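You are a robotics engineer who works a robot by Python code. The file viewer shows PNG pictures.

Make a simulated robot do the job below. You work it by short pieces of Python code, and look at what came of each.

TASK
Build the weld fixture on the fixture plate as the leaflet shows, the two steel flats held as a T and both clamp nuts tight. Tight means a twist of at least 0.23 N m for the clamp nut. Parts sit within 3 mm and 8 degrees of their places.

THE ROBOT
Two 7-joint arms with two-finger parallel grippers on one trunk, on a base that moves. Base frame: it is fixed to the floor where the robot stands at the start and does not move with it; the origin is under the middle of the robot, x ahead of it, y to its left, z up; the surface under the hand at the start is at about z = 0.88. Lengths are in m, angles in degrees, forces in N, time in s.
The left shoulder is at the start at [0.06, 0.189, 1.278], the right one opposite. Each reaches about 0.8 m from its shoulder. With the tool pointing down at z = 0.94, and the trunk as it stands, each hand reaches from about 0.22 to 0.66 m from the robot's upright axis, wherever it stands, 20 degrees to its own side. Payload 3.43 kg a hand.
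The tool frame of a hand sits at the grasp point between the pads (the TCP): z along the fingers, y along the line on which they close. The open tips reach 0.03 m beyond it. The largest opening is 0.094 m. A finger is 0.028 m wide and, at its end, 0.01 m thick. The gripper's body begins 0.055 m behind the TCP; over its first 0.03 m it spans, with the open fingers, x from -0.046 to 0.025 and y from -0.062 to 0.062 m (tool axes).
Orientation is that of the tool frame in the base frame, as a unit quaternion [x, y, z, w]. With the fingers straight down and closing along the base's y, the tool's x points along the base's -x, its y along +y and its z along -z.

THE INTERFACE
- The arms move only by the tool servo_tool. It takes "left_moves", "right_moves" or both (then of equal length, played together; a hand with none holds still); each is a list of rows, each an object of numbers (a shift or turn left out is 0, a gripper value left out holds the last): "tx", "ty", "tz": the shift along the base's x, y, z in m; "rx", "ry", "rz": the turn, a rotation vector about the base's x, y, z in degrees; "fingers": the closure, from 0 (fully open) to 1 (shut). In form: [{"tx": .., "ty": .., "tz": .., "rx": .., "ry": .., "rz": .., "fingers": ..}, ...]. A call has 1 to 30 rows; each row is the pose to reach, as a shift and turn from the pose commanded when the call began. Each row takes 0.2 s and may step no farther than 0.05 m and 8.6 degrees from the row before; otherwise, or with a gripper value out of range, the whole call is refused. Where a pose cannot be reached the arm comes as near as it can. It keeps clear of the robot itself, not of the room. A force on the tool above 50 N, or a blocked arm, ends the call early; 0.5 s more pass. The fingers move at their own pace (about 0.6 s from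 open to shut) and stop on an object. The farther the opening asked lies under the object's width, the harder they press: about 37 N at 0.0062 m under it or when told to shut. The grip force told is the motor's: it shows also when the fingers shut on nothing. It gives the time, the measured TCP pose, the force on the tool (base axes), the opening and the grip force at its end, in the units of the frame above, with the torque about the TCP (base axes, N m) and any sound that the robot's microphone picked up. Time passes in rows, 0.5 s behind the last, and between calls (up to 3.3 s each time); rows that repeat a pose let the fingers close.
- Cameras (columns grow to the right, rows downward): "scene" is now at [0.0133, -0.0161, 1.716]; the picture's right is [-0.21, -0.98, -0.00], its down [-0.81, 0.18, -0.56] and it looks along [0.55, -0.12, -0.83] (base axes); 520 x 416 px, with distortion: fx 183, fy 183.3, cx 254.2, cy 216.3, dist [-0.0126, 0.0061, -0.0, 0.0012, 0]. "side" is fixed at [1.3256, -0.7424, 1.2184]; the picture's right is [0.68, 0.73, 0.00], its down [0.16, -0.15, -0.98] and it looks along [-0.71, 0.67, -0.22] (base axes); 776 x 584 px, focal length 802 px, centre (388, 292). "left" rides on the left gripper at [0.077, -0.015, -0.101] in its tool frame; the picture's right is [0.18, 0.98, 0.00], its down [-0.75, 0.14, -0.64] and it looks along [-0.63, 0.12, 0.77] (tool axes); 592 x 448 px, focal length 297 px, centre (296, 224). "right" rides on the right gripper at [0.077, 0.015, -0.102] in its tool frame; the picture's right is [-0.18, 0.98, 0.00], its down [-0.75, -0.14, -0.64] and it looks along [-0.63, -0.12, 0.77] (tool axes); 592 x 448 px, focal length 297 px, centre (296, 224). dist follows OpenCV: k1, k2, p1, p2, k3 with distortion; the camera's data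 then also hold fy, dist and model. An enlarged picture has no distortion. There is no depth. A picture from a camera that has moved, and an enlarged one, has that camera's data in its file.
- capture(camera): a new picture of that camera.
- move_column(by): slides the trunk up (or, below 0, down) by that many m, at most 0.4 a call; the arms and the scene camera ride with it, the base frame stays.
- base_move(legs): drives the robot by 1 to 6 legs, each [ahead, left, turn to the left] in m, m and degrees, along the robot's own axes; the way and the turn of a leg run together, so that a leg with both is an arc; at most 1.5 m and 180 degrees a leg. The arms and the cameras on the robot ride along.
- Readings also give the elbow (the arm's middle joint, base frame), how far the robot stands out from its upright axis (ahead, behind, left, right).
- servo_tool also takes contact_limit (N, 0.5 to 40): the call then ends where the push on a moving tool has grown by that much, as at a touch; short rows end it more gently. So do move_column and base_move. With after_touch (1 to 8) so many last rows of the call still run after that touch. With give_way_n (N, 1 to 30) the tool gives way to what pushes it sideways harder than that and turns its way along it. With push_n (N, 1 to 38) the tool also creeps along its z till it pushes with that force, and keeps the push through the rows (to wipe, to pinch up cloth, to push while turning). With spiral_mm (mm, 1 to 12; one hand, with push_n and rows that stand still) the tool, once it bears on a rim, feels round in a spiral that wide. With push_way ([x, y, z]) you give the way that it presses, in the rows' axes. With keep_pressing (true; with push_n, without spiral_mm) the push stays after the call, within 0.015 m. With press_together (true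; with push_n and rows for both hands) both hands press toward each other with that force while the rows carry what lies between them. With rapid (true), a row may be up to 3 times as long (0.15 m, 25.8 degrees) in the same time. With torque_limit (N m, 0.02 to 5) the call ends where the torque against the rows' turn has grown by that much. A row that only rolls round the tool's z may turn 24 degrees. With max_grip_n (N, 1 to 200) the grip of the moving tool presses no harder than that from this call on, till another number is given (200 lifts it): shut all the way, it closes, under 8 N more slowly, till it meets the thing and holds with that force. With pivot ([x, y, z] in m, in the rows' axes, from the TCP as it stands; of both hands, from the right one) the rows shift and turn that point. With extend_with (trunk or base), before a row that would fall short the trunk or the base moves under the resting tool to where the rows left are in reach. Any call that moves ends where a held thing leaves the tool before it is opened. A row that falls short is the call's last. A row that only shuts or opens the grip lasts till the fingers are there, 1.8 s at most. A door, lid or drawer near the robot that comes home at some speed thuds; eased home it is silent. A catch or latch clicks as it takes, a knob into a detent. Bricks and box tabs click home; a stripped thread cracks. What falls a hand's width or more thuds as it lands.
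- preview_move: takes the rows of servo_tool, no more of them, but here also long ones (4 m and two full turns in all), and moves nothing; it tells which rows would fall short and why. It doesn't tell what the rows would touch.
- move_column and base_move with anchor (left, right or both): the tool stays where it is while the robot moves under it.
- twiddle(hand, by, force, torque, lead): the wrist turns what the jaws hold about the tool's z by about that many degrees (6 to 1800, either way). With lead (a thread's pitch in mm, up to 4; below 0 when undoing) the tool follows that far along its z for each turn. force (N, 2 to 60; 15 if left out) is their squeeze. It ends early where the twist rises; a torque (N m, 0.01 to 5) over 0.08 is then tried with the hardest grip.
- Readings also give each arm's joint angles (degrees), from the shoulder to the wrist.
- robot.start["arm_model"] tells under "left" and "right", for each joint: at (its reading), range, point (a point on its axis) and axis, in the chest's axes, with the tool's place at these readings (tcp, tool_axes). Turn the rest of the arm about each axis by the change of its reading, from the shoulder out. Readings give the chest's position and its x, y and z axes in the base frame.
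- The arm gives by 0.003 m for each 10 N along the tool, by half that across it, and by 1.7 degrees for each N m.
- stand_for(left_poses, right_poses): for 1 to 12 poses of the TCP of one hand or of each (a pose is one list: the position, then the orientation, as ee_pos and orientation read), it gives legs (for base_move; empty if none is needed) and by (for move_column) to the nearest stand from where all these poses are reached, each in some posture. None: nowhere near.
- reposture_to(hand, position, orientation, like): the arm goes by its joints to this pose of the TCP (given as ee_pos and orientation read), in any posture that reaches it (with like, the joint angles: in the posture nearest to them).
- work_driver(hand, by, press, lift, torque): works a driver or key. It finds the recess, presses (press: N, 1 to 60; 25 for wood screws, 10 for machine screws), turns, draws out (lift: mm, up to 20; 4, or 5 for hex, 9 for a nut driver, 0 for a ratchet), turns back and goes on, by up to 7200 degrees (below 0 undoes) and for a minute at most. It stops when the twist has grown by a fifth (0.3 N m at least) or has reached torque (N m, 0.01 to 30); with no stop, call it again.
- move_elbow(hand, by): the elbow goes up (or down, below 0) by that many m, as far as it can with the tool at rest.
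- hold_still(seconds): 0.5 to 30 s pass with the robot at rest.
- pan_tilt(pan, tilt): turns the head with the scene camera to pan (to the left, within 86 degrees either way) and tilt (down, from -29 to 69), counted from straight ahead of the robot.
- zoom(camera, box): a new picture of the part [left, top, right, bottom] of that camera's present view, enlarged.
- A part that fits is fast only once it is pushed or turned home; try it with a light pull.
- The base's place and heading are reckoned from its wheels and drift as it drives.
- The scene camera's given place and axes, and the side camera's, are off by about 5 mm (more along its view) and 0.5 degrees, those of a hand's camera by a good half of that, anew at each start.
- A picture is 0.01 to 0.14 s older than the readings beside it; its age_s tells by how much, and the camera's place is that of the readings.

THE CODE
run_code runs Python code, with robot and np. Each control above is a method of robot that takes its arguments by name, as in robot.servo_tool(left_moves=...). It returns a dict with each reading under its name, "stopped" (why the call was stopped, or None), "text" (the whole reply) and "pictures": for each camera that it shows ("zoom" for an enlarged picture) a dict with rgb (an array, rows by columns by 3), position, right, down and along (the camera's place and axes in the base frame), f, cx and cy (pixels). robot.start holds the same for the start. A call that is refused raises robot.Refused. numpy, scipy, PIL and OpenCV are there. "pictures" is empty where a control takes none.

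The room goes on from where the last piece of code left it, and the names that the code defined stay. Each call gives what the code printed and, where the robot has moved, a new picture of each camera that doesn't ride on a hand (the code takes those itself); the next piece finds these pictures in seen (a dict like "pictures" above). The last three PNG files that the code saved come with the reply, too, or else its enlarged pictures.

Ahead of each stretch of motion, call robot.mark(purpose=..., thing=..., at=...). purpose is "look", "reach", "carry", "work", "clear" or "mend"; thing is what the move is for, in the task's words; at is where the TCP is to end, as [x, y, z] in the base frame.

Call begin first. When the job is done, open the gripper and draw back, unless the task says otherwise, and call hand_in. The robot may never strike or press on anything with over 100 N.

Request:
begin()

```text
The code runs in /workdir/runs/start0.
time: 0.0
left_ee_pos: [0.3999, 0.1049, 1.1567]
left_orientation: [0.0, 1.0, 0.0, -0.001]
left_contact_force: [0.1, -0.6, 0.3]
left_moment: [0.02, 0.01, 0.02]
left_gripper_width: 0.0939
left_finger_force: 0.1
left_joint angles: [-13.9, 14.1, 17.3, 109.2, 0.0, 39.3, 13.9]
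left_elbow: [0.2049, 0.1539, 1.5469]
right_ee_pos: [0.3477, -0.2251, 1.2267]
right_orientation: [0.0, 1.0, 0.0, -0.002]
right_contact_force: [0.8, 0.2, -0.8]
right_moment: [-0.03, 0.01, 0.0]
right_gripper_width: 0.0937
right_finger_force: 0.1
right_joint angles: [7.0, -2.8, 15.7, 118.0, 0.0, 49.2, -7.1]
right_elbow: [0.12, -0.1971, 1.5834]
trunk travel left (down, up): [-0.85, 0.14]
robot x, y, heading: [0.0004, -0.0027, 0.1]
stands out: [0.45, 0.23, 0.268, 0.286]
chest position: [0.0023, -0.0017, 1.2778]
chest axes: [[1.0, 0.0, -0.0011], [0.0, 1.0, 0.0003], [0.0011, -0.0003, 1.0]]
head pan, tilt: [-12.3, 55.9]
at 0 s; pictures: scene, side
```

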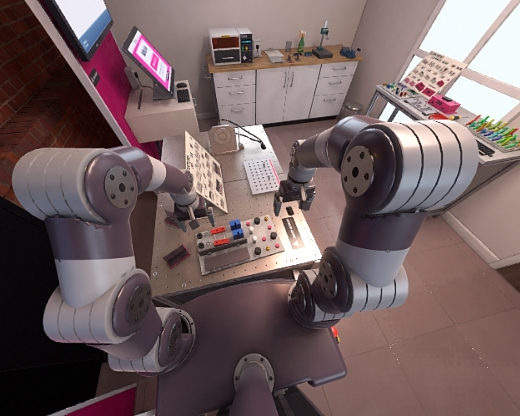

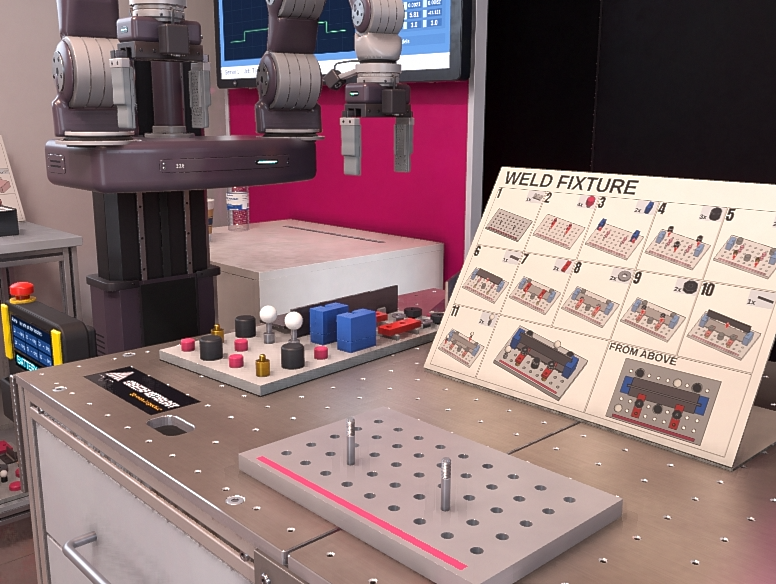

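```python
from PIL import Image
import numpy as np, cv2
def save(p, name):
    Image.fromarray(p['rgb']).save(name)
def Z(cam, box, name=None):
    r = robot.zoom(camera=cam, box=box)
    p = r['pictures']['zoom']
    if name: save(p,name)
    return p
print(robot.start.keys())
p=Z('side',[420,160,776,470],'a.png'); print(p['rgb'].shape)
p=Z('side',[150,270,460,410],'b.png')
p=Z('scene',[150,120,330,290],'c.png')
```

```text
dict_keys(['stopped', 'text', 'time', 'left_ee_pos', 'left_orientation', 'left_contact_force', 'left_moment', 'left_gripper_width', 'left_finger_force', 'left_joint angles', 'left_elbow', 'right_ee_pos', 'right_orientation', 'right_contact_force', 'right_moment', 'right_gripper_width', 'right_finger_force', 'right_joint angles', 'right_elbow', 'trunk travel left (down, up)', 'robot x, y, heading', 'stands out', 'chest position', 'chest axes', 'head pan, tilt', 'pictures', 'arm_model'])
(584, 776, 3)
at 0 s; pictures: a.png, b.png, c.png
```

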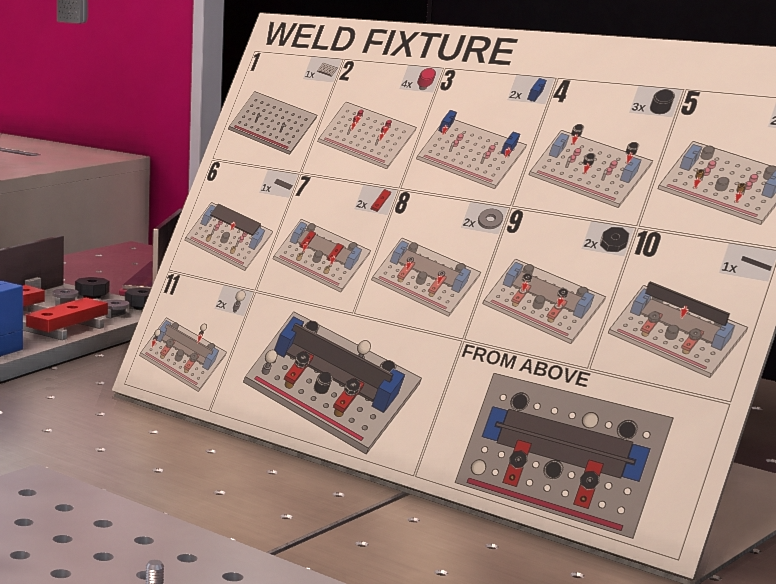

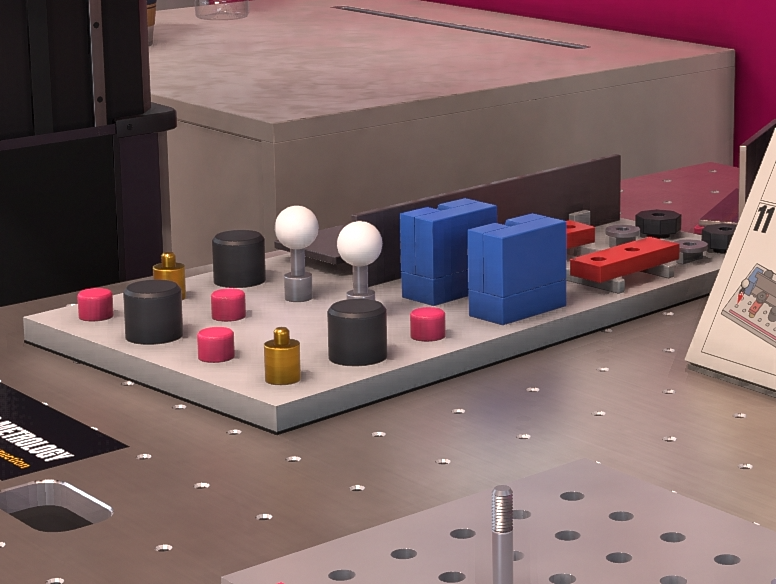

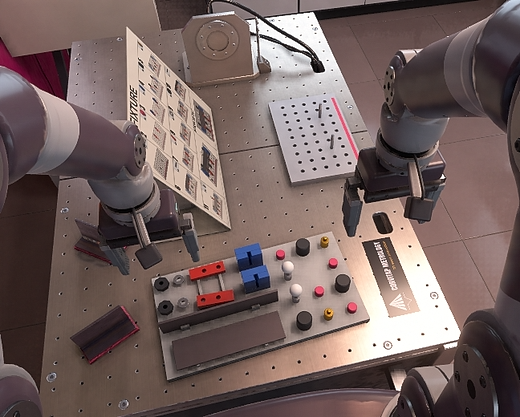

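```python
p=Z('side',[480,185,610,283],'a.png')
p=Z('side',[580,190,710,288],'b.png')
p=Z('side',[646,195,776,293],'c.png')
```

```text
at 0 s; pictures: a.png, b.png, c.png
```

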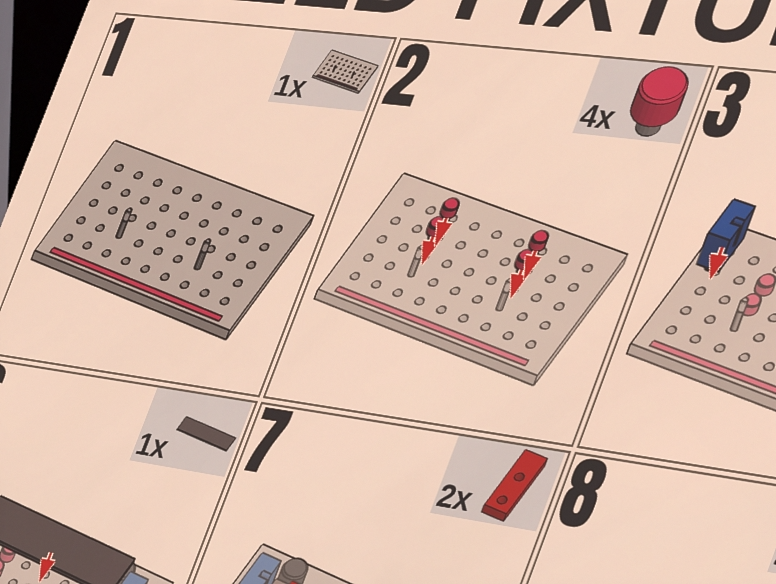

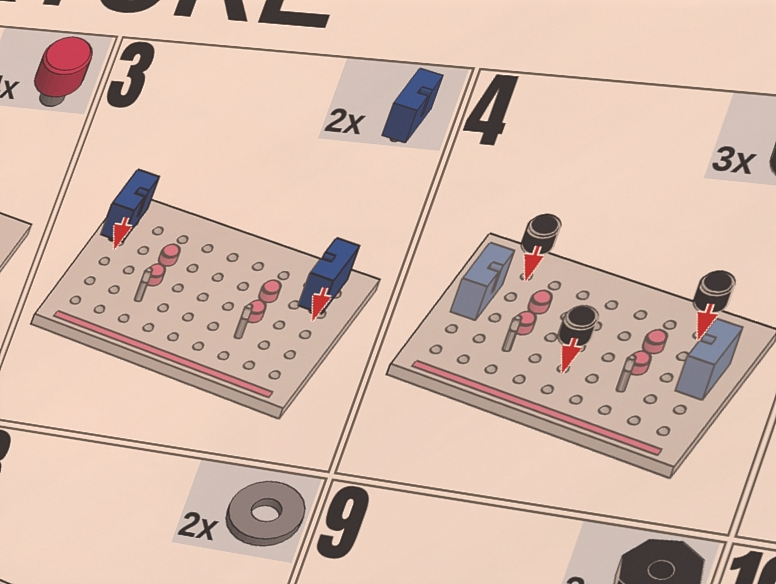

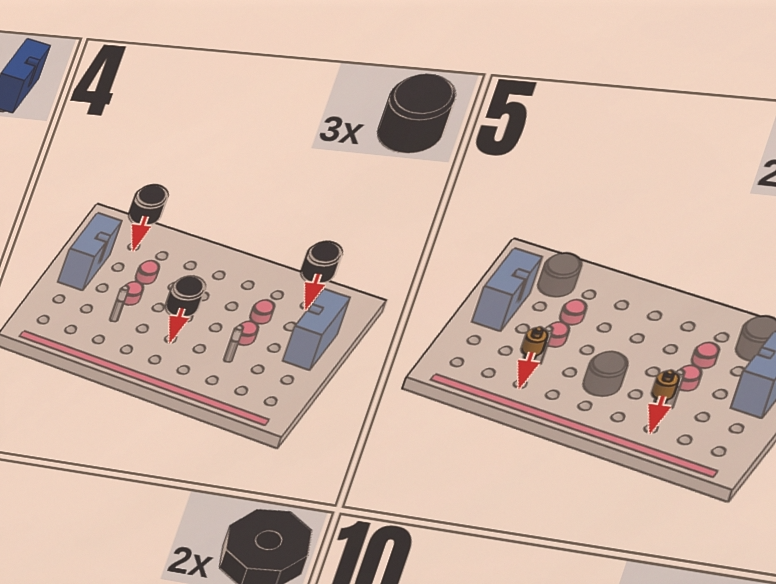

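```python
p=Z('side',[450,240,580,338],'a.png')
p=Z('side',[550,255,680,353],'b.png')
p=Z('side',[646,265,776,363],'c.png')
```

```text
at 0 s; pictures: a.png, b.png, c.png
```

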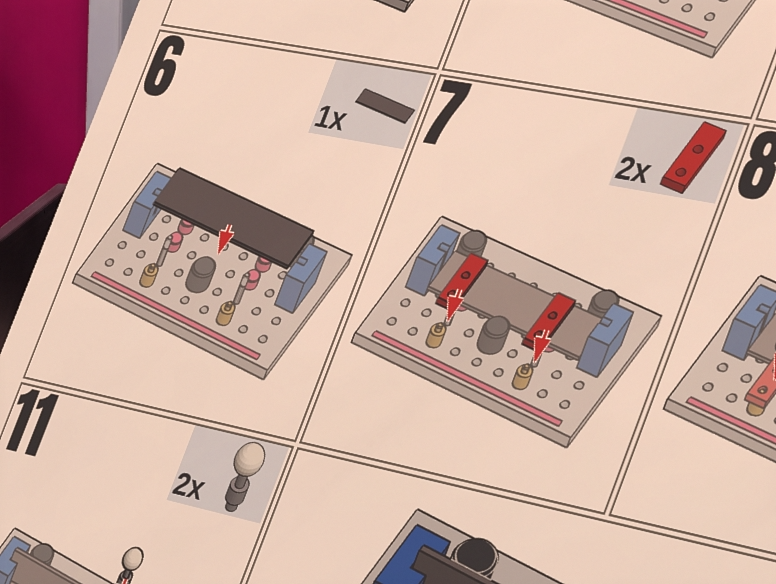

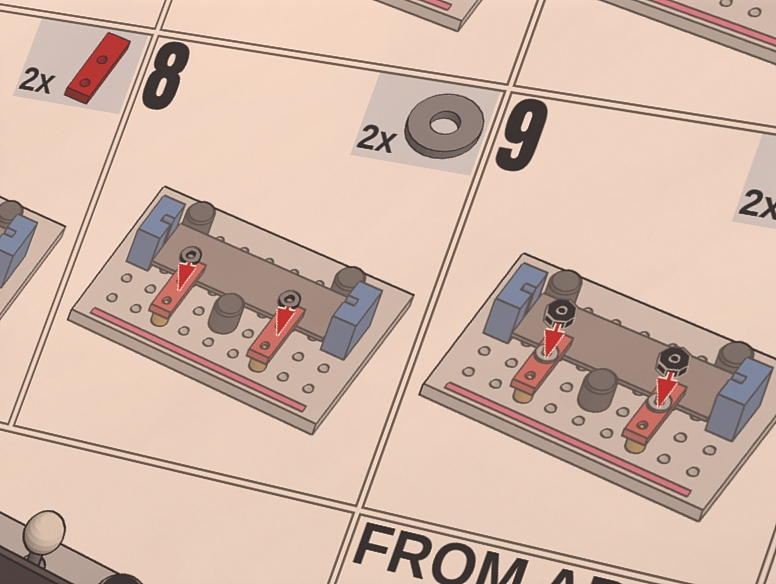

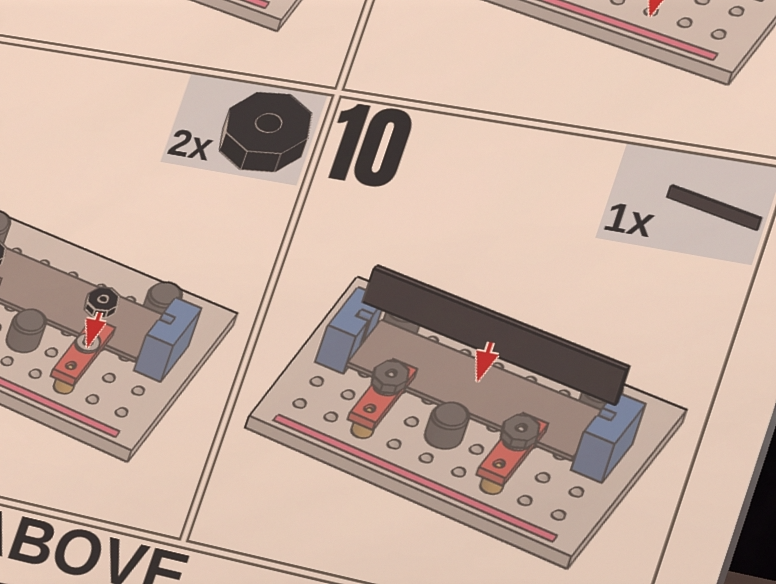

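```python
p=Z('side',[420,295,550,393],'a.png')
p=Z('side',[480,310,610,408],'b.png')
p=Z('side',[595,340,745,453],'c.png')
```

```text
at 0 s; pictures: a.png, b.png, c.png
```

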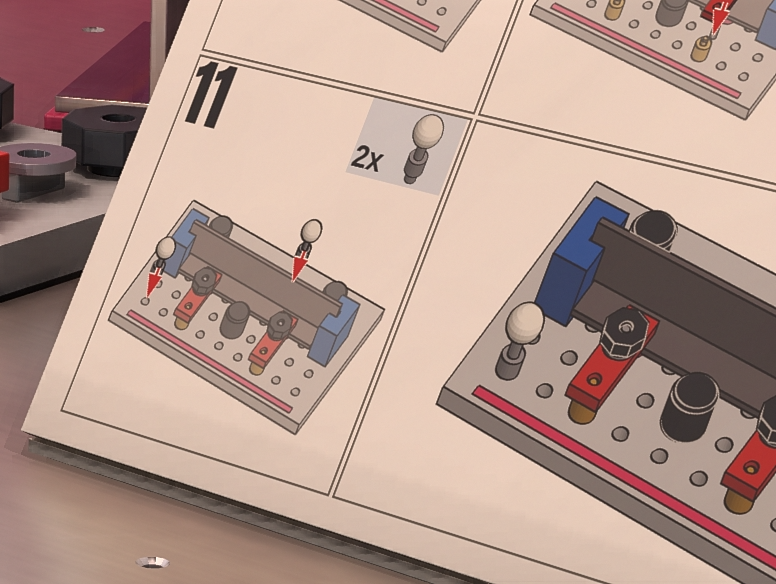

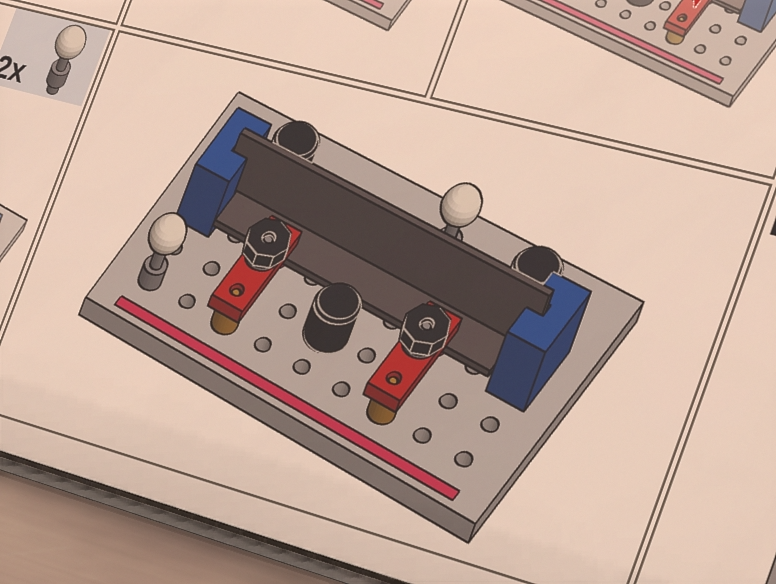

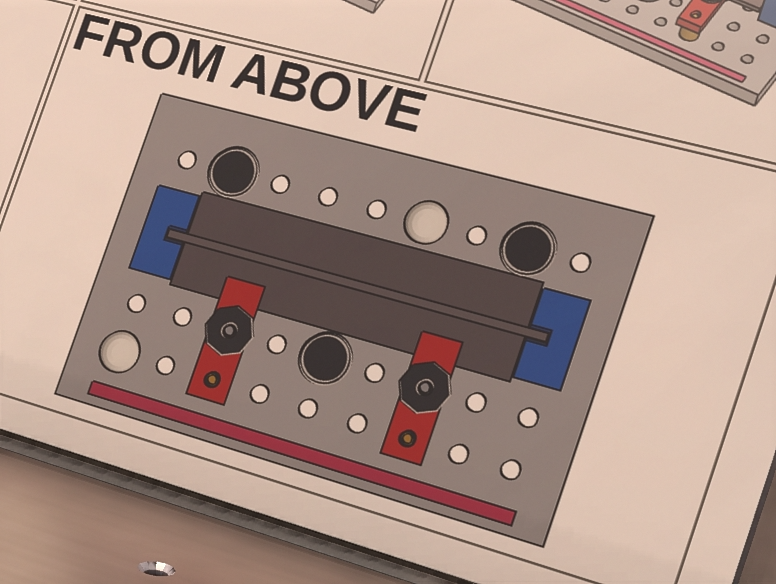

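```python
p=Z('side',[230,385,630,584],'a.png')
p=Z('scene',[190,205,290,285],'b.png')
p=Z('scene',[225,145,305,209],'c.png')
print(robot.start['arm_model'])
print({k:(v if k!='rgb' else v.shape) for k,v in robot.start['pictures']['scene'].items()})
print({k:(v if k!='rgb' else v.shape) for k,v in p.items()})
```

```text
{'left': {'at': [-13.86, 14.15, 17.27, 109.24, -0.01, 39.34, 13.86], 'range': [[-129.0, 129.0], [-18.0, 155.0], [-26.0, 95.0], [2.0, 147.0], [-164.0, 164.0], [-115.0, 55.0], [-172.0, 172.0]], 'point': [[0.0587, 0.1892, -0.0996], [0.0586, 0.1892, 0.0004], [0.0961, 0.18, 0.1544], [0.2051, 0.1531, 0.2719], [0.2844, 0.1335, 0.2271], [0.3978, 0.1055, 0.085], [0.3979, 0.1055, 0.015]], 'axis': [[-0.0011, 0.0003, 1.0], [0.2396, 0.9709, 0.0], [0.2396, 0.9709, 0.0], [0.2396, 0.9709, 0.0], [-0.6163, 0.1521, 0.7726], [0.2397, 0.9709, 0.0], [-0.0011, 0.0003, 1.0]], 'slides': [False, False, False, False, False, False, False], 'tcp': [0.398, 0.1055, -0.12], 'tool_axes': [[-1.0, 0.0001, -0.0011], [0.0001, 1.0, -0.0003], [0.0011, -0.0003, -1.0]]}, 'right': {'at': [7.0, -2.82, 15.66, 117.96, 0.05, 49.21, -7.06], 'range': [[-129.0, 129.0], [-18.0, 155.0], [-26.0, 95.0], [2.0, 147.0], [-164.0, 164.0], [-115.0, 55.0], [-172.0, 172.0]], 'point': [[0.0587, -0.1885, -0.0995], [0.0586, -0.1884, 0.0005], [0.0507, -0.1874, 0.1591], [0.1191, -0.1958, 0.3062], [0.2067, -0.2066, 0.2761], [0.345, -0.2236, 0.1561], [0.3451, -0.2236, 0.0861]], 'axis': [[0.0011, -0.0003, -1.0], [0.1219, 0.9925, -0.0002], [0.1219, 0.9925, -0.0002], [0.1219, 0.9925, -0.0002], [0.7522, -0.0925, -0.6524], [0.1224, 0.9925, 0.0004], [0.0012, 0.0003, -1.0]], 'slides': [False, False, False, False, False, False, False], 'tcp': [0.3453, -0.2235, -0.0489], 'tool_axes': [[-1.0, -0.0005, -0.0012], [-0.0005, 1.0, 0.0003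], [0.0012, 0.0003, -1.0]]}}
{'position': array([ 0.0133, -0.0161,  1.716 ]), 'right': array([-2.123e-01, -9.772e-01, -1.000e-04]), 'down': array([-0.8099,  0.176 , -0.5595]), 'along': array([ 0.5468, -0.1187, -0.8288]), 'f': 183.0, 'cx': 254.2, 'cy': 216.3, 'fy': 183.3, 'dist': array([-0.0126,  0.0061, -0.    ,  0.0012,  0.    ]), 'model': 'radial', 'age_s': 0.018, 'rgb': (416, 520, 3)}
{'position': array([ 0.0133, -0.0161,  1.716 ]), 'right': array([-2.123e-01, -9.772e-01, -1.000e-04]), 'down': array([-0.8099,  0.176 , -0.5595]), 'along': array([ 0.5468, -0.1187, -0.8288]), 'f': 1187.7, 'cx': 189.8, 'cy': 463.6, 'age_s': 0.018, 'rgb': (417, 520, 3)}
at 0 s; pictures: a.png, b.png, c.png
```

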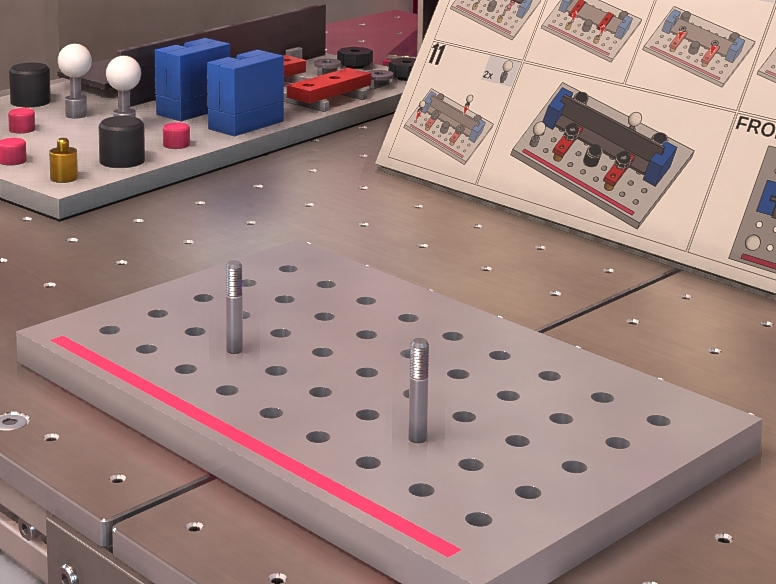

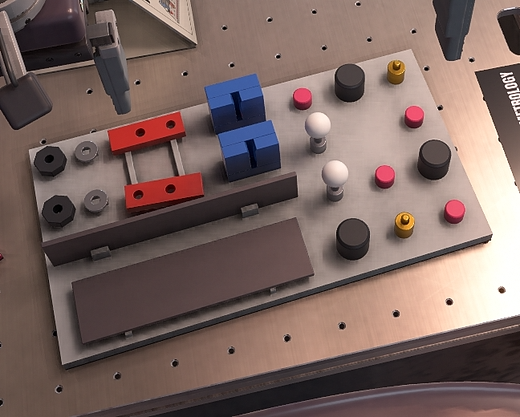

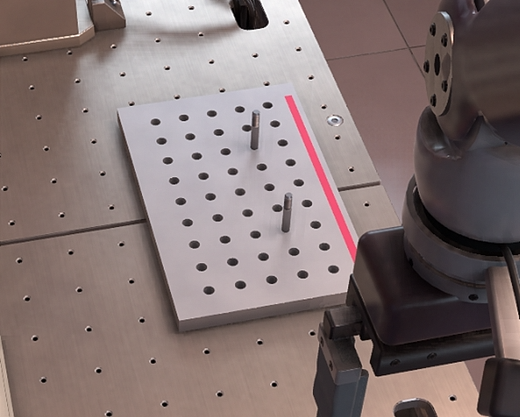

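```python
L0=robot.capture(camera='left')['pictures']['left']; save(L0,'a.png')
R0=robot.capture(camera='right')['pictures']['right']; save(R0,'b.png')
print({k:(v if k!='rgb' else v.shape) for k,v in L0.items()})
print({k:(v if k!='rgb' else v.shape) for k,v in R0.items()})
```

```text
{'position': array([0.324 , 0.0915, 1.2567]), 'right': array([-1.841e-01,  9.829e-01, -2.000e-04]), 'down': array([0.7535, 0.1413, 0.6422]), 'along': array([ 0.6313,  0.1181, -0.7666]), 'f': 297.1, 'cx': 296.0, 'cy': 224.0, 'age_s': 0.042, 'rgb': (448, 592, 3)}
{'position': array([ 0.2697, -0.212 ,  1.3289]), 'right': array([1.836e-01, 9.830e-01, 4.000e-04]), 'down': array([ 0.7535, -0.1411,  0.6422]), 'along': array([ 0.6314, -0.1176, -0.7665]), 'f': 297.1, 'cx': 296.0, 'cy': 224.0, 'age_s': 0.039, 'rgb': (448, 592, 3)}
at 0 s; pictures: a.png, b.png
```

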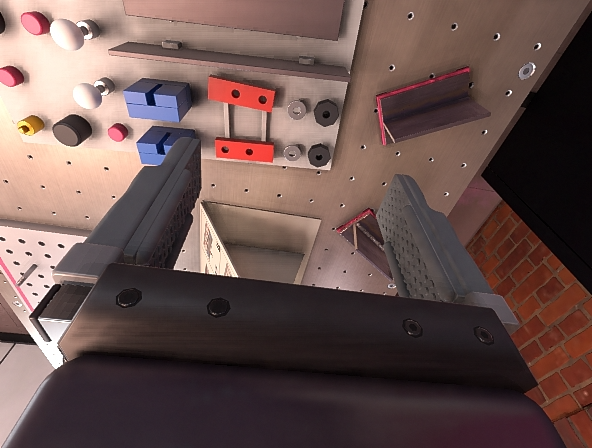

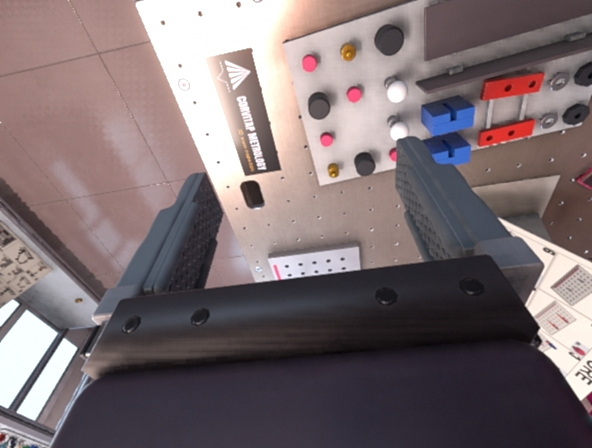

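```python
from scipy.optimize import least_squares
from scipy.spatial.transform import Rotation as Rot
np.set_printoptions(precision=4, suppress=True, linewidth=160)
def ray(p,u,v):
    d = p['along'] + p['right']*(u-p['cx'])/p['f'] + p['down']*(v-p['cy'])/p.get('fy',p['f'])
    return d/np.linalg.norm(d)
def proj(p,X):
    X=np.asarray(X,float); d=X-p['position']
    z=d@p['along']
    return np.stack([p['cx']+p['f']*(d@p['right'])/z, p['cy']+p.get('fy',p['f'])*(d@p['down'])/z],-1)
def onz(p,u,v,z):
    d=ray(p,u,v); return p['position']+d*(z-p['position'][2])/d[2]
def tri(*obs):
    A=np.zeros((3,3));b=np.zeros(3)
    for p,u,v in obs:
        d=ray(p,u,v);M=np.eye(3)-np.outer(d,d);A+=M;b+=M@p['position']
    X=np.linalg.solve(A,b)
    e=[np.linalg.norm(np.cross(X-p['position'],ray(p,u,v))) for p,u,v in obs]
    return X,np.array(e)
SP=Z('side',[230,385,630,584]); CP=Z('scene',[225,145,305,209])
ST=Z('side',[150,270,460,410]); CT=Z('scene',[190,205,290,285])
for n,a,b in [('h00',(109,330),(333,269)),('h80',(479,519),(266,105)),('h84',(658,420),(155,122)),('h04',(288,268),(209,290)),('stud2top',(234,263),(288,195)),('stud6top',(420,341),(256,112))]:
    print(n,tri((SP,*a),(CP,*b)))
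for n,a,b in [('ball1',(297,227),(335,173)),('ball2',(360,243),(318,125)),('brass',(282,329),(397,62)),('brass',(168,254),(405,216)),('corner',(277,405),(411,50)),('corner',(24,315),(492,235))]:
    print(n,tri((ST,*a),(CT,*b)))
```

```text
h00 (array([ 0.7336, -0.3152,  0.8993]), array([0.0064, 0.0064]))
h80 (array([ 0.9719, -0.3111,  0.8971]), array([0.0065, 0.0065]))
h84 (array([ 0.971 , -0.1915,  0.8971]), array([0.0052, 0.0052]))
h04 (array([ 0.7323, -0.195 ,  0.8995]), array([0.0052, 0.0052]))
stud2top (array([ 0.7921, -0.2835,  0.9435]), array([0.0059, 0.0059]))
stud6top (array([ 0.9113, -0.2821,  0.9426]), array([0.0055, 0.0055]))
ball1 (array([ 0.4002, -0.1048,  0.9401]), array([0.0043, 0.0043]))
ball2 (array([ 0.4529, -0.0997,  0.9399]), array([0.0042, 0.0042]))
brass (array([ 0.5163, -0.1944,  0.9242]), array([0.0049, 0.0049]))
brass (array([ 0.3521, -0.1599,  0.9245]), array([0.0049, 0.0049]))
corner (array([ 0.5453, -0.2184,  0.8971]), array([0.0048, 0.0048]))
corner (array([ 0.3282, -0.2384,  0.8986]), array([0.0049, 0.0049]))
at 0 s; pictures: 020_zoom.png, 021_zoom.png, 022_zoom.png
```

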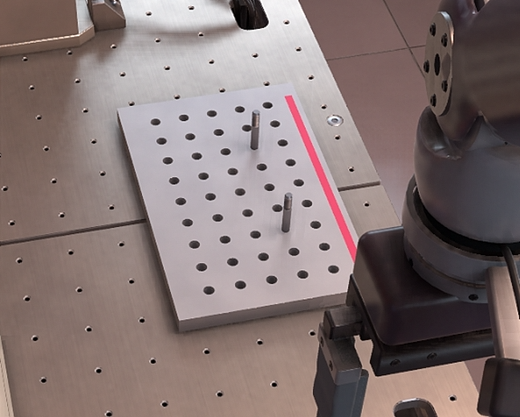

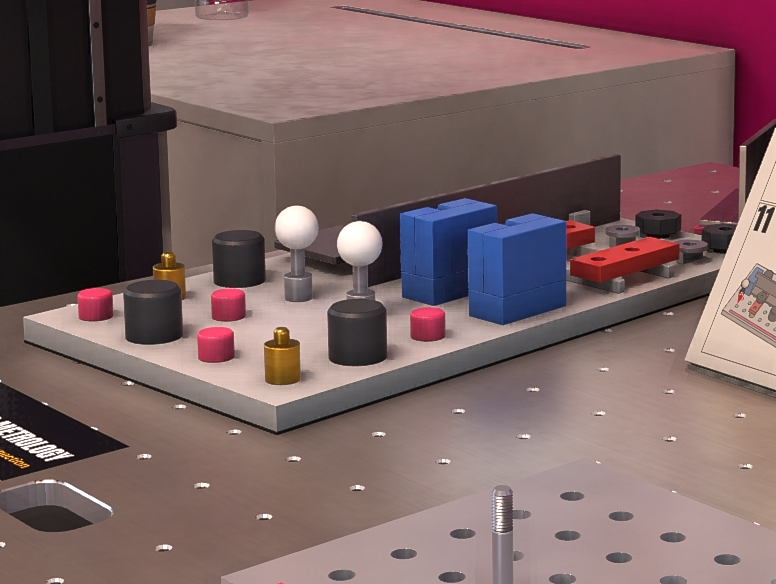

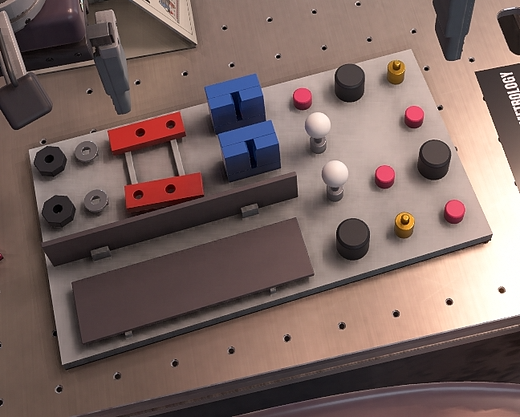

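```python
C1=Z('scene',[130,100,400,316],'a.png')
S1=Z('side',[0,300,380,584],'b.png')
C2=Z('scene',[260,60,520,416],'c.png')
```

```text
at 0 s; pictures: a.png, b.png, c.png
```

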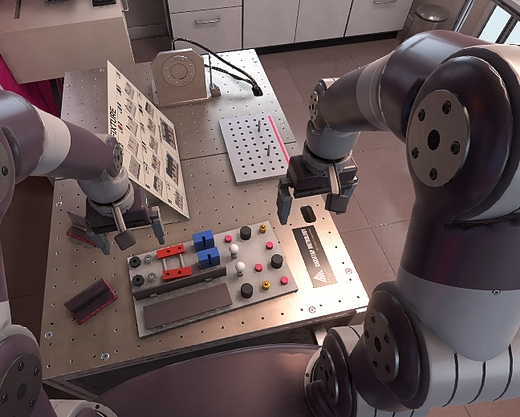

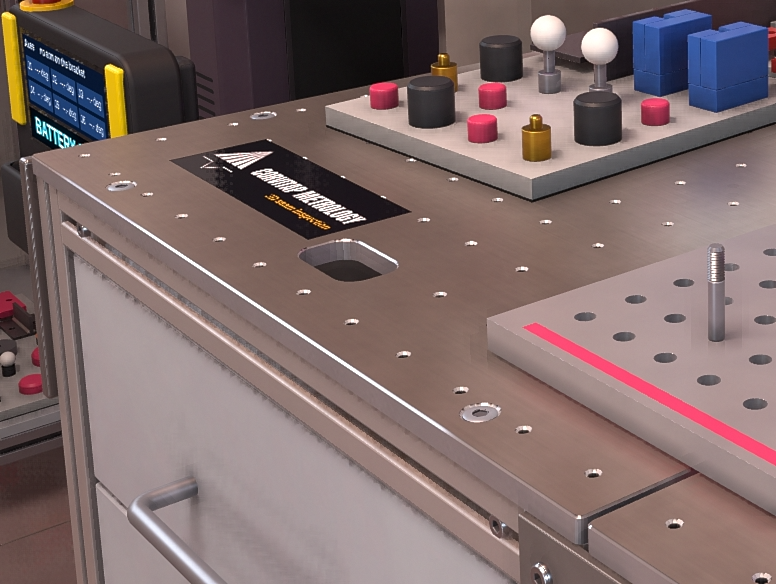

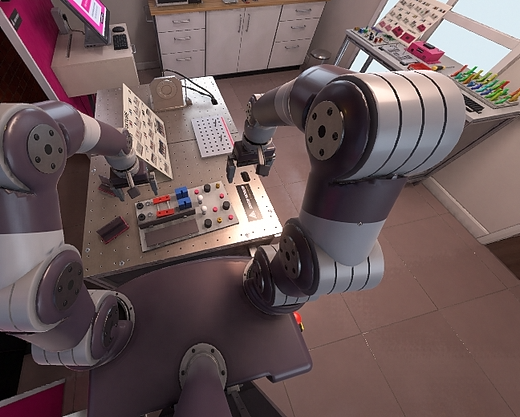

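```python
for n,uv in [('near right',(369,308)),('near left',(44,375)),('far right',(255,49)),('far left',(65,73)),('leaf a',(190,218)),('leaf b',(176,137))]:
    print(n,onz(C1,*uv,0.88))
print('side corner',onz(S1,33,157,0.88),onz(S1,583,516,0.88))
for n,uv in [('floor wall',(485,243)),('cab',(163,77)),('cab2',(305,63)),('leg',(420,180))]:
    print(n,onz(C2,*uv,0))
S0=robot.start['pictures']['side']
print('leaflet top', tri((S0,500,167),(C1,108,61)))
print('leaflet bottom', onz(S0,424,368,0.88), onz(S0,733,469,0.88))
parts={'nut1':(50,158,.907),'nut2':(58,209,.907),'w1':(85,151,.907),'w2':(96,201,.907),'strap1':(147,129,.912),'strap2':(163,189,.912),'blue1':(233,87,.937),'blue2':(248,134,.937),'flat':(193,279,.907),'web':(170,209,.935)}
for k,(u,v,z) in parts.items(): print(k,onz(CT,u,v,z))
def Qd(yaw):
    # fingers down; yaw 0 = start orientation
    return (Rot.from_euler('z',yaw,degrees=True)*Rot.from_quat([0,1,0,0])).as_quat().tolist()
poses=[[0.97,-0.235,0.95]+Qd(0),[0.73,-0.31,0.94]+Qd(0),[0.48,0.15,0.93]+Qd(0),[0.35,-0.21,0.93]+Qd(0),[0.37,0.04,0.93]+Qd(90)]
for h in ['left','right']:
    r=robot.stand_for(**{h+'_poses':poses}); print(r['text'] if r else r)
```

```text
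near right [ 0.2529 -0.3958  0.88  ]
near left [0.2618 0.3776 0.88  ]
far right [ 1.452  -0.3958  0.88  ]
far left [1.4431 0.4015 0.88  ]
leaf a [0.6185 0.0015 0.88  ]
leaf b [0.9697 0.0028 0.88  ]
side corner [ 0.2466 -0.4094  0.88  ] [ 0.8487 -0.4079  0.88  ]
floor wall [ 0.0827 -2.3777  0.    ]
cab [ 3.0972 -0.078   0.    ]
cab2 [ 3.0229 -2.2903 -0.    ]
leg [ 0.7314 -2.3394  0.    ]
leaflet top (array([0.7243, 0.0742, 1.2248]), array([0.0852, 0.0852]))
leaflet bottom [0.5955 0.0073 0.88  ] [ 1.0246 -0.0002  0.88  ]
nut1 [0.4933 0.1594 0.907 ]
nut2 [0.4376 0.1547 0.907 ]
w1 [0.4939 0.126  0.907 ]
w2 [0.4383 0.1196 0.907 ]
strap1 [0.5025 0.0644 0.912 ]
strap2 [0.4348 0.0565 0.912 ]
blue1 [ 0.5165 -0.0246  0.937 ]
blue2 [ 0.4618 -0.0304  0.937 ]
flat [0.3434 0.0409 0.907 ]
web [0.4016 0.0505 0.935 ]
legs: None
by: None
legs: None
by: None
at 0 s; pictures: scene, side
```

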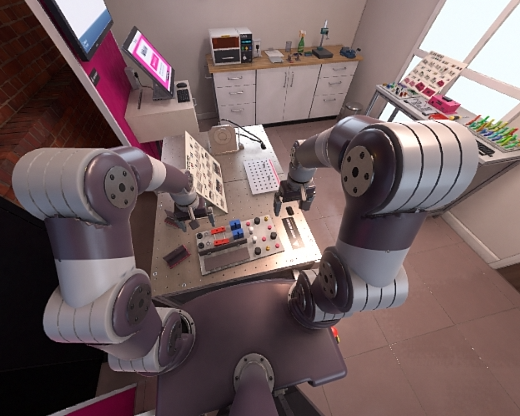

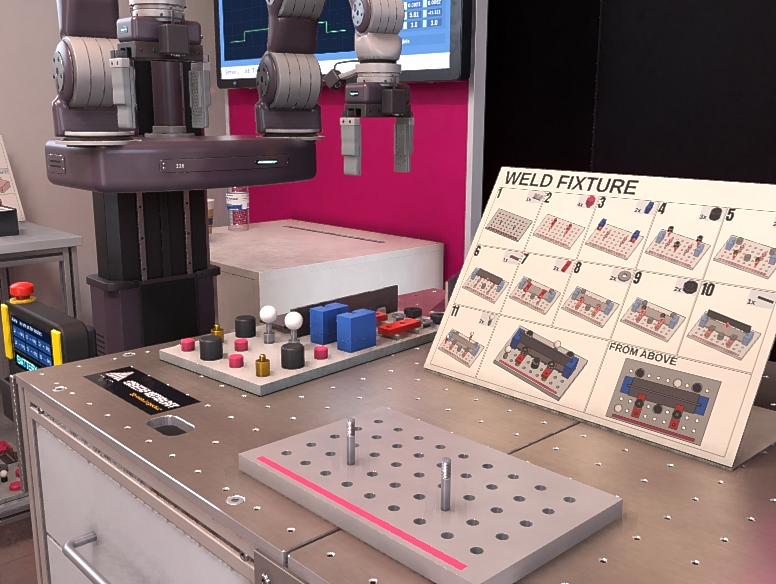

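```python
def sf(h,poses):
    r=robot.stand_for(**{h+'_poses':poses}); print(h,r['text'].replace('\n',' ; '))
A=[[0.97,-0.235,0.95]+Qd(0),[0.73,-0.31,0.94]+Qd(0),[0.73,-0.19,0.94]+Qd(0)]
T=[[0.35,-0.21,0.93]+Qd(0),[0.52,-0.19,0.93]+Qd(0)]
for h in ['left','right']:
    sf(h,A); sf(h,A+T); sf(h,A+T+[[0.517,-0.025,0.95]+Qd(0)]); sf(h,A+T+[[0.5,0.06,0.93]+Qd(0)])
    sf(h,[[0.85,0.0,0.95]+Qd(90)]);sf(h,[[0.85,-0.05,0.95]+Qd(90)]);sf(h,[[0.85,-0.1,0.95]+Qd(90)])
C3=Z('scene',[250,290,410,416],'a.png')
S2=Z('side',[0,250,260,520],'b.png')
C4=Z('scene',[0,260,220,416],'c.png')
```

```text
left legs: [[0.525, -0.675, 0.0]] ; by: 0.0
left legs: [[0.45, -0.675, 0.0]] ; by: -0.1
left legs: [[0.45, -0.675, 0.0]] ; by: -0.1
left legs: [[0.45, -0.675, 0.0]] ; by: -0.1
left legs: [[0.75, -0.675, 0.0]] ; by: -0.1
left legs: [[0.675, -0.675, 0.0]] ; by: 0.0
left legs: [[0.6, -0.675, 0.0]] ; by: 0.0
right legs: [[0.525, -0.675, 0.0], [0.0, 0.0, 90.0]] ; by: 0.0
right legs: None ; by: None
right legs: None ; by: None
right legs: None ; by: None
right legs: [[0.675, 0.675, 0.0]] ; by: -0.1
right legs: None ; by: None
right legs: None ; by: None
at 0 s; pictures: scene, side, a.png, b.png, c.png
```

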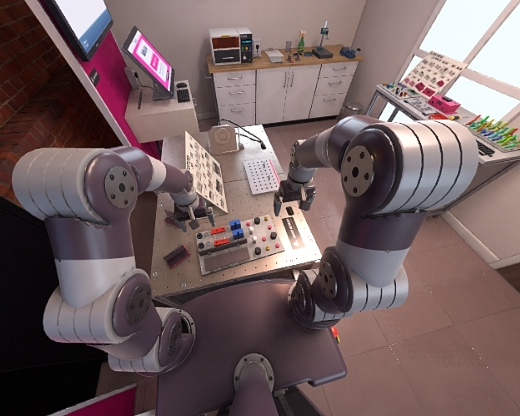

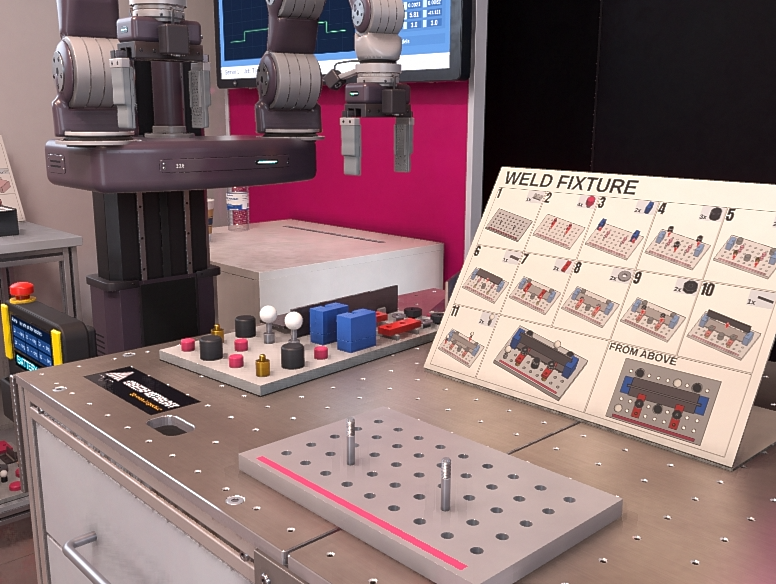

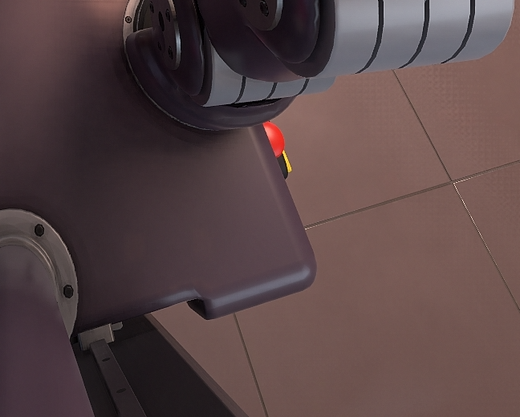

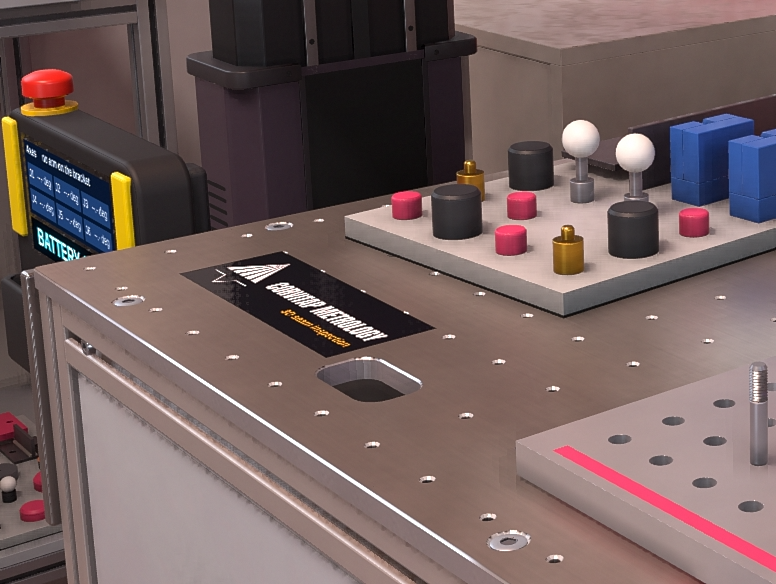

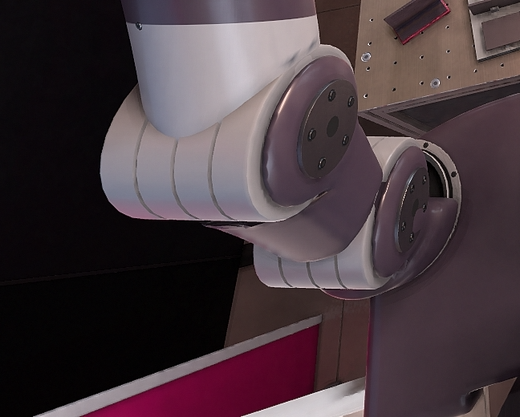

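```python
print('estop',tri((S2,60,82),(C3,278,135)))
print('yellow',tri((S2,12,120),(C3,285,155)))
S3=Z('side',[0,100,240,584],'a.png')
C5=Z('scene',[300,315,360,363],'b.png')
S4=Z('side',[0,440,200,584],'c.png')
for z in [1.17,1.18]:
    print('chest corner',onz(C3,312,280,z),onz(C3,208,315,z))
```

```text
estop (array([-0.0198, -0.3013,  0.9416]), array([0.0064, 0.0064]))
yellow (array([-0.0443, -0.3219,  0.9087]), array([0.0028, 0.0028]))
chest corner [-0.0966 -0.2057  1.17  ] [-0.0981 -0.1273  1.17  ]
chest corner [-0.0945 -0.2022  1.18  ] [-0.0961 -0.1253  1.18  ]
at 0 s; pictures: a.png, b.png, c.png
```

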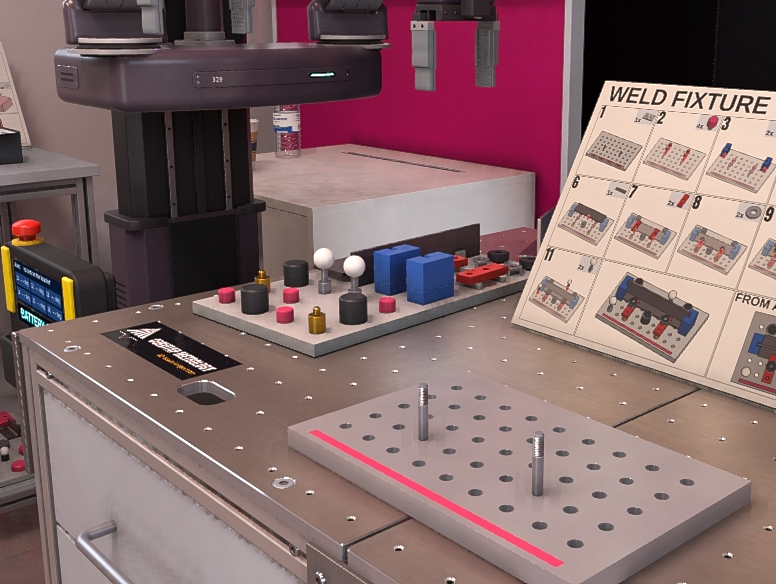

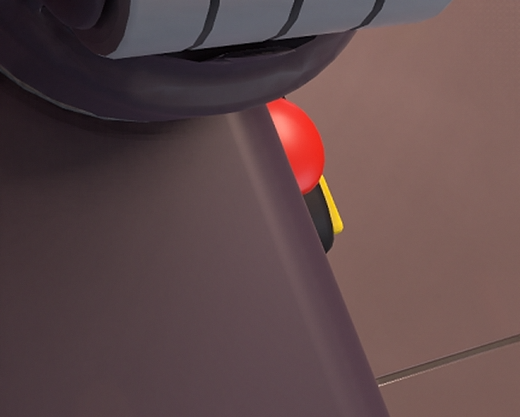

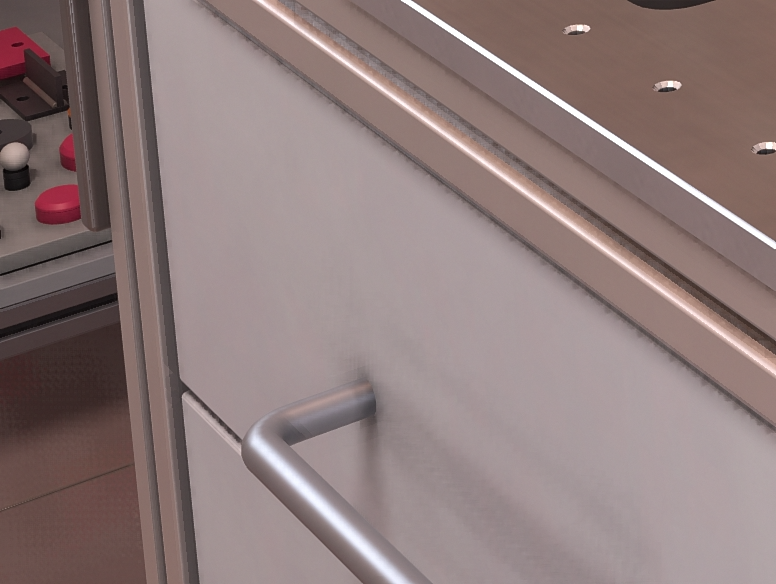

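```python
S5=Z('side',[0,150,200,300],'a.png')
S6=Z('side',[0,380,100,560],'b.png')
for z in [0.75,0.85,0.9,0.95,1.0]:
    print(z,'counter',onz(S3,314,209,z),onz(S3,535,172,z),onz(S3,355,146,z),' table',onz(S3,98,165,z))
print('floor',onz(S4,60,345,0),onz(S4,60,490,0))
print('C4 pink panel', [onz(C4,322,316,z) for z in (1.0,1.5,1.8)], [onz(C4,365,378,z) for z in (0.9,1.0)])
```

```text
0.75 counter [-0.6677  0.5944  0.75  ] [-0.6944  1.4282  0.75  ] [-1.5715  1.3911  0.75  ]  table [-1.7583  0.5017  0.75  ]
0.85 counter [-0.2421  0.309   0.85  ] [-0.2631  0.9648  0.85  ] [-0.953   0.9356  0.85  ]  table [-1.0999  0.2361  0.85  ]
0.9 counter [-0.0294  0.1663  0.9   ] [-0.0475  0.7331  0.9   ] [-0.6437  0.7079  0.9   ]  table [-0.7707  0.1033  0.9   ]
0.95 counter [0.1834 0.0236 0.95  ] [0.1681 0.5014 0.95  ] [-0.3345  0.4801  0.95  ]  table [-0.4415 -0.0295  0.95  ]
1.0 counter [ 0.3962 -0.1191  1.    ] [0.3837 0.2697 1.    ] [-0.0252  0.2524  1.    ]  table [-0.1123 -0.1623  1.    ]
floor [-1.0871 -0.0444  0.    ] [-0.8683 -0.1184  0.    ]
C4 pink panel [array([-0.0182,  0.3445,  1.    ]), array([0.0038, 0.0927, 1.5   ]), array([ 0.017 , -0.0584,  1.8   ])] [array([-0.0997,  0.3301,  0.9   ]), array([-0.0859,  0.2876,  1.    ])]
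at 0 s; pictures: a.png, b.png
```

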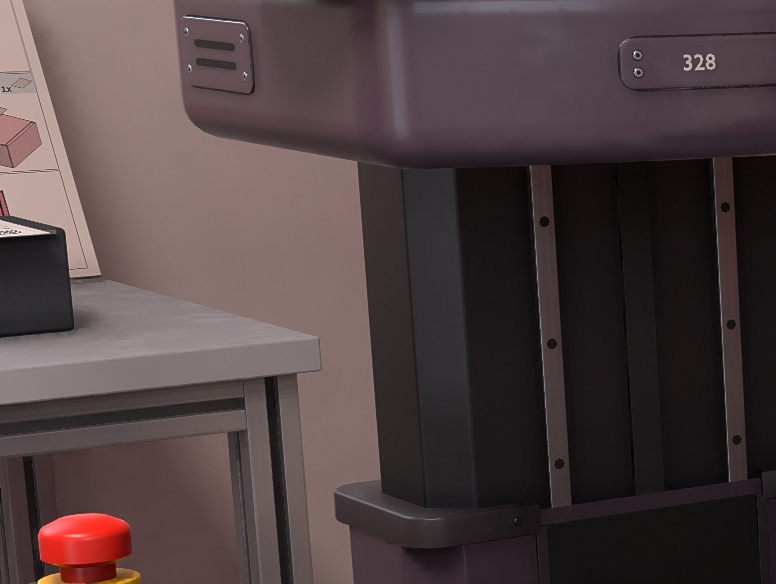

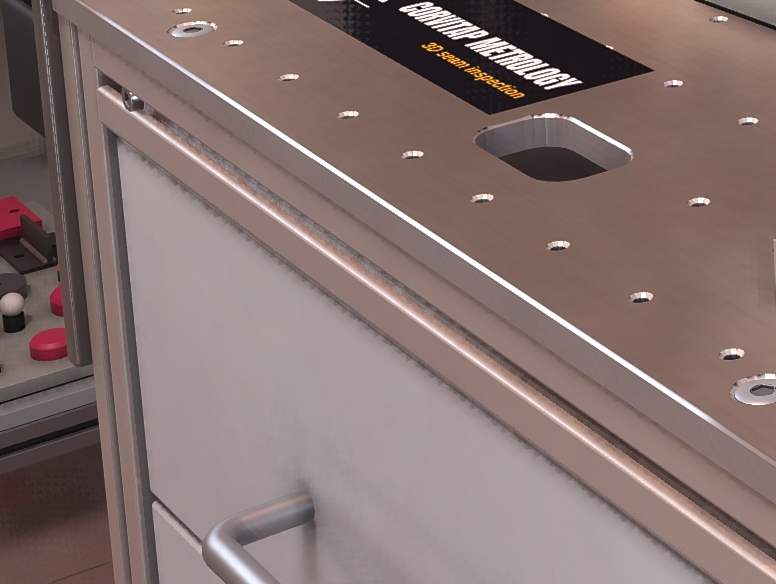

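```python
T1=Z('side',[170,290,300,388],'a.png')
T2=Z('side',[250,275,380,373],'b.png')
T3=Z('side',[330,275,460,373],'c.png')
```

```text
at 0 s; pictures: a.png, b.png, c.png
```

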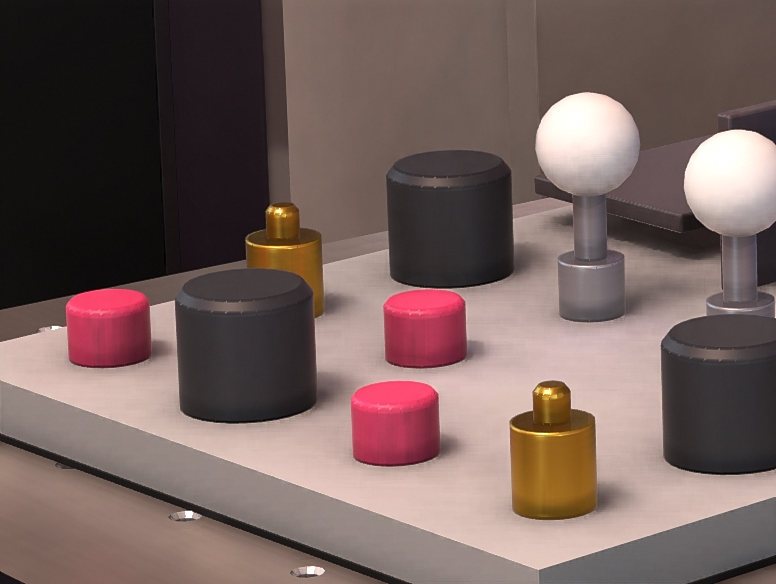

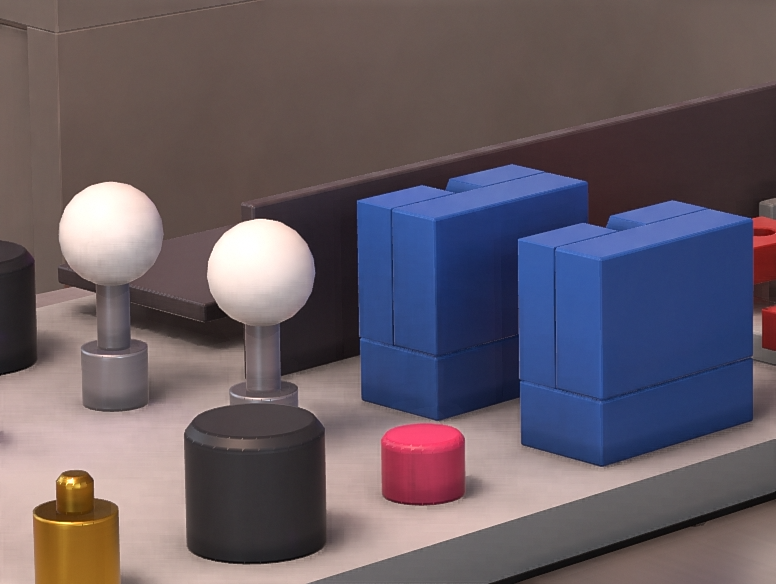

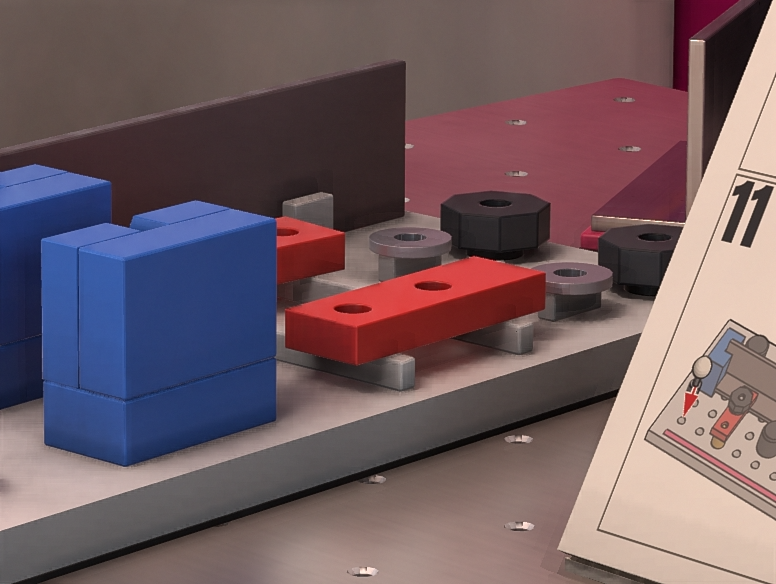

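```python
U1=Z('left',[195,60,355,181],'a.png')
U2=Z('left',[0,0,220,166],'b.png')
U3=Z('left',[100,0,370,204],'c.png')
```

```text
at 0 s; pictures: a.png, b.png, c.png
```

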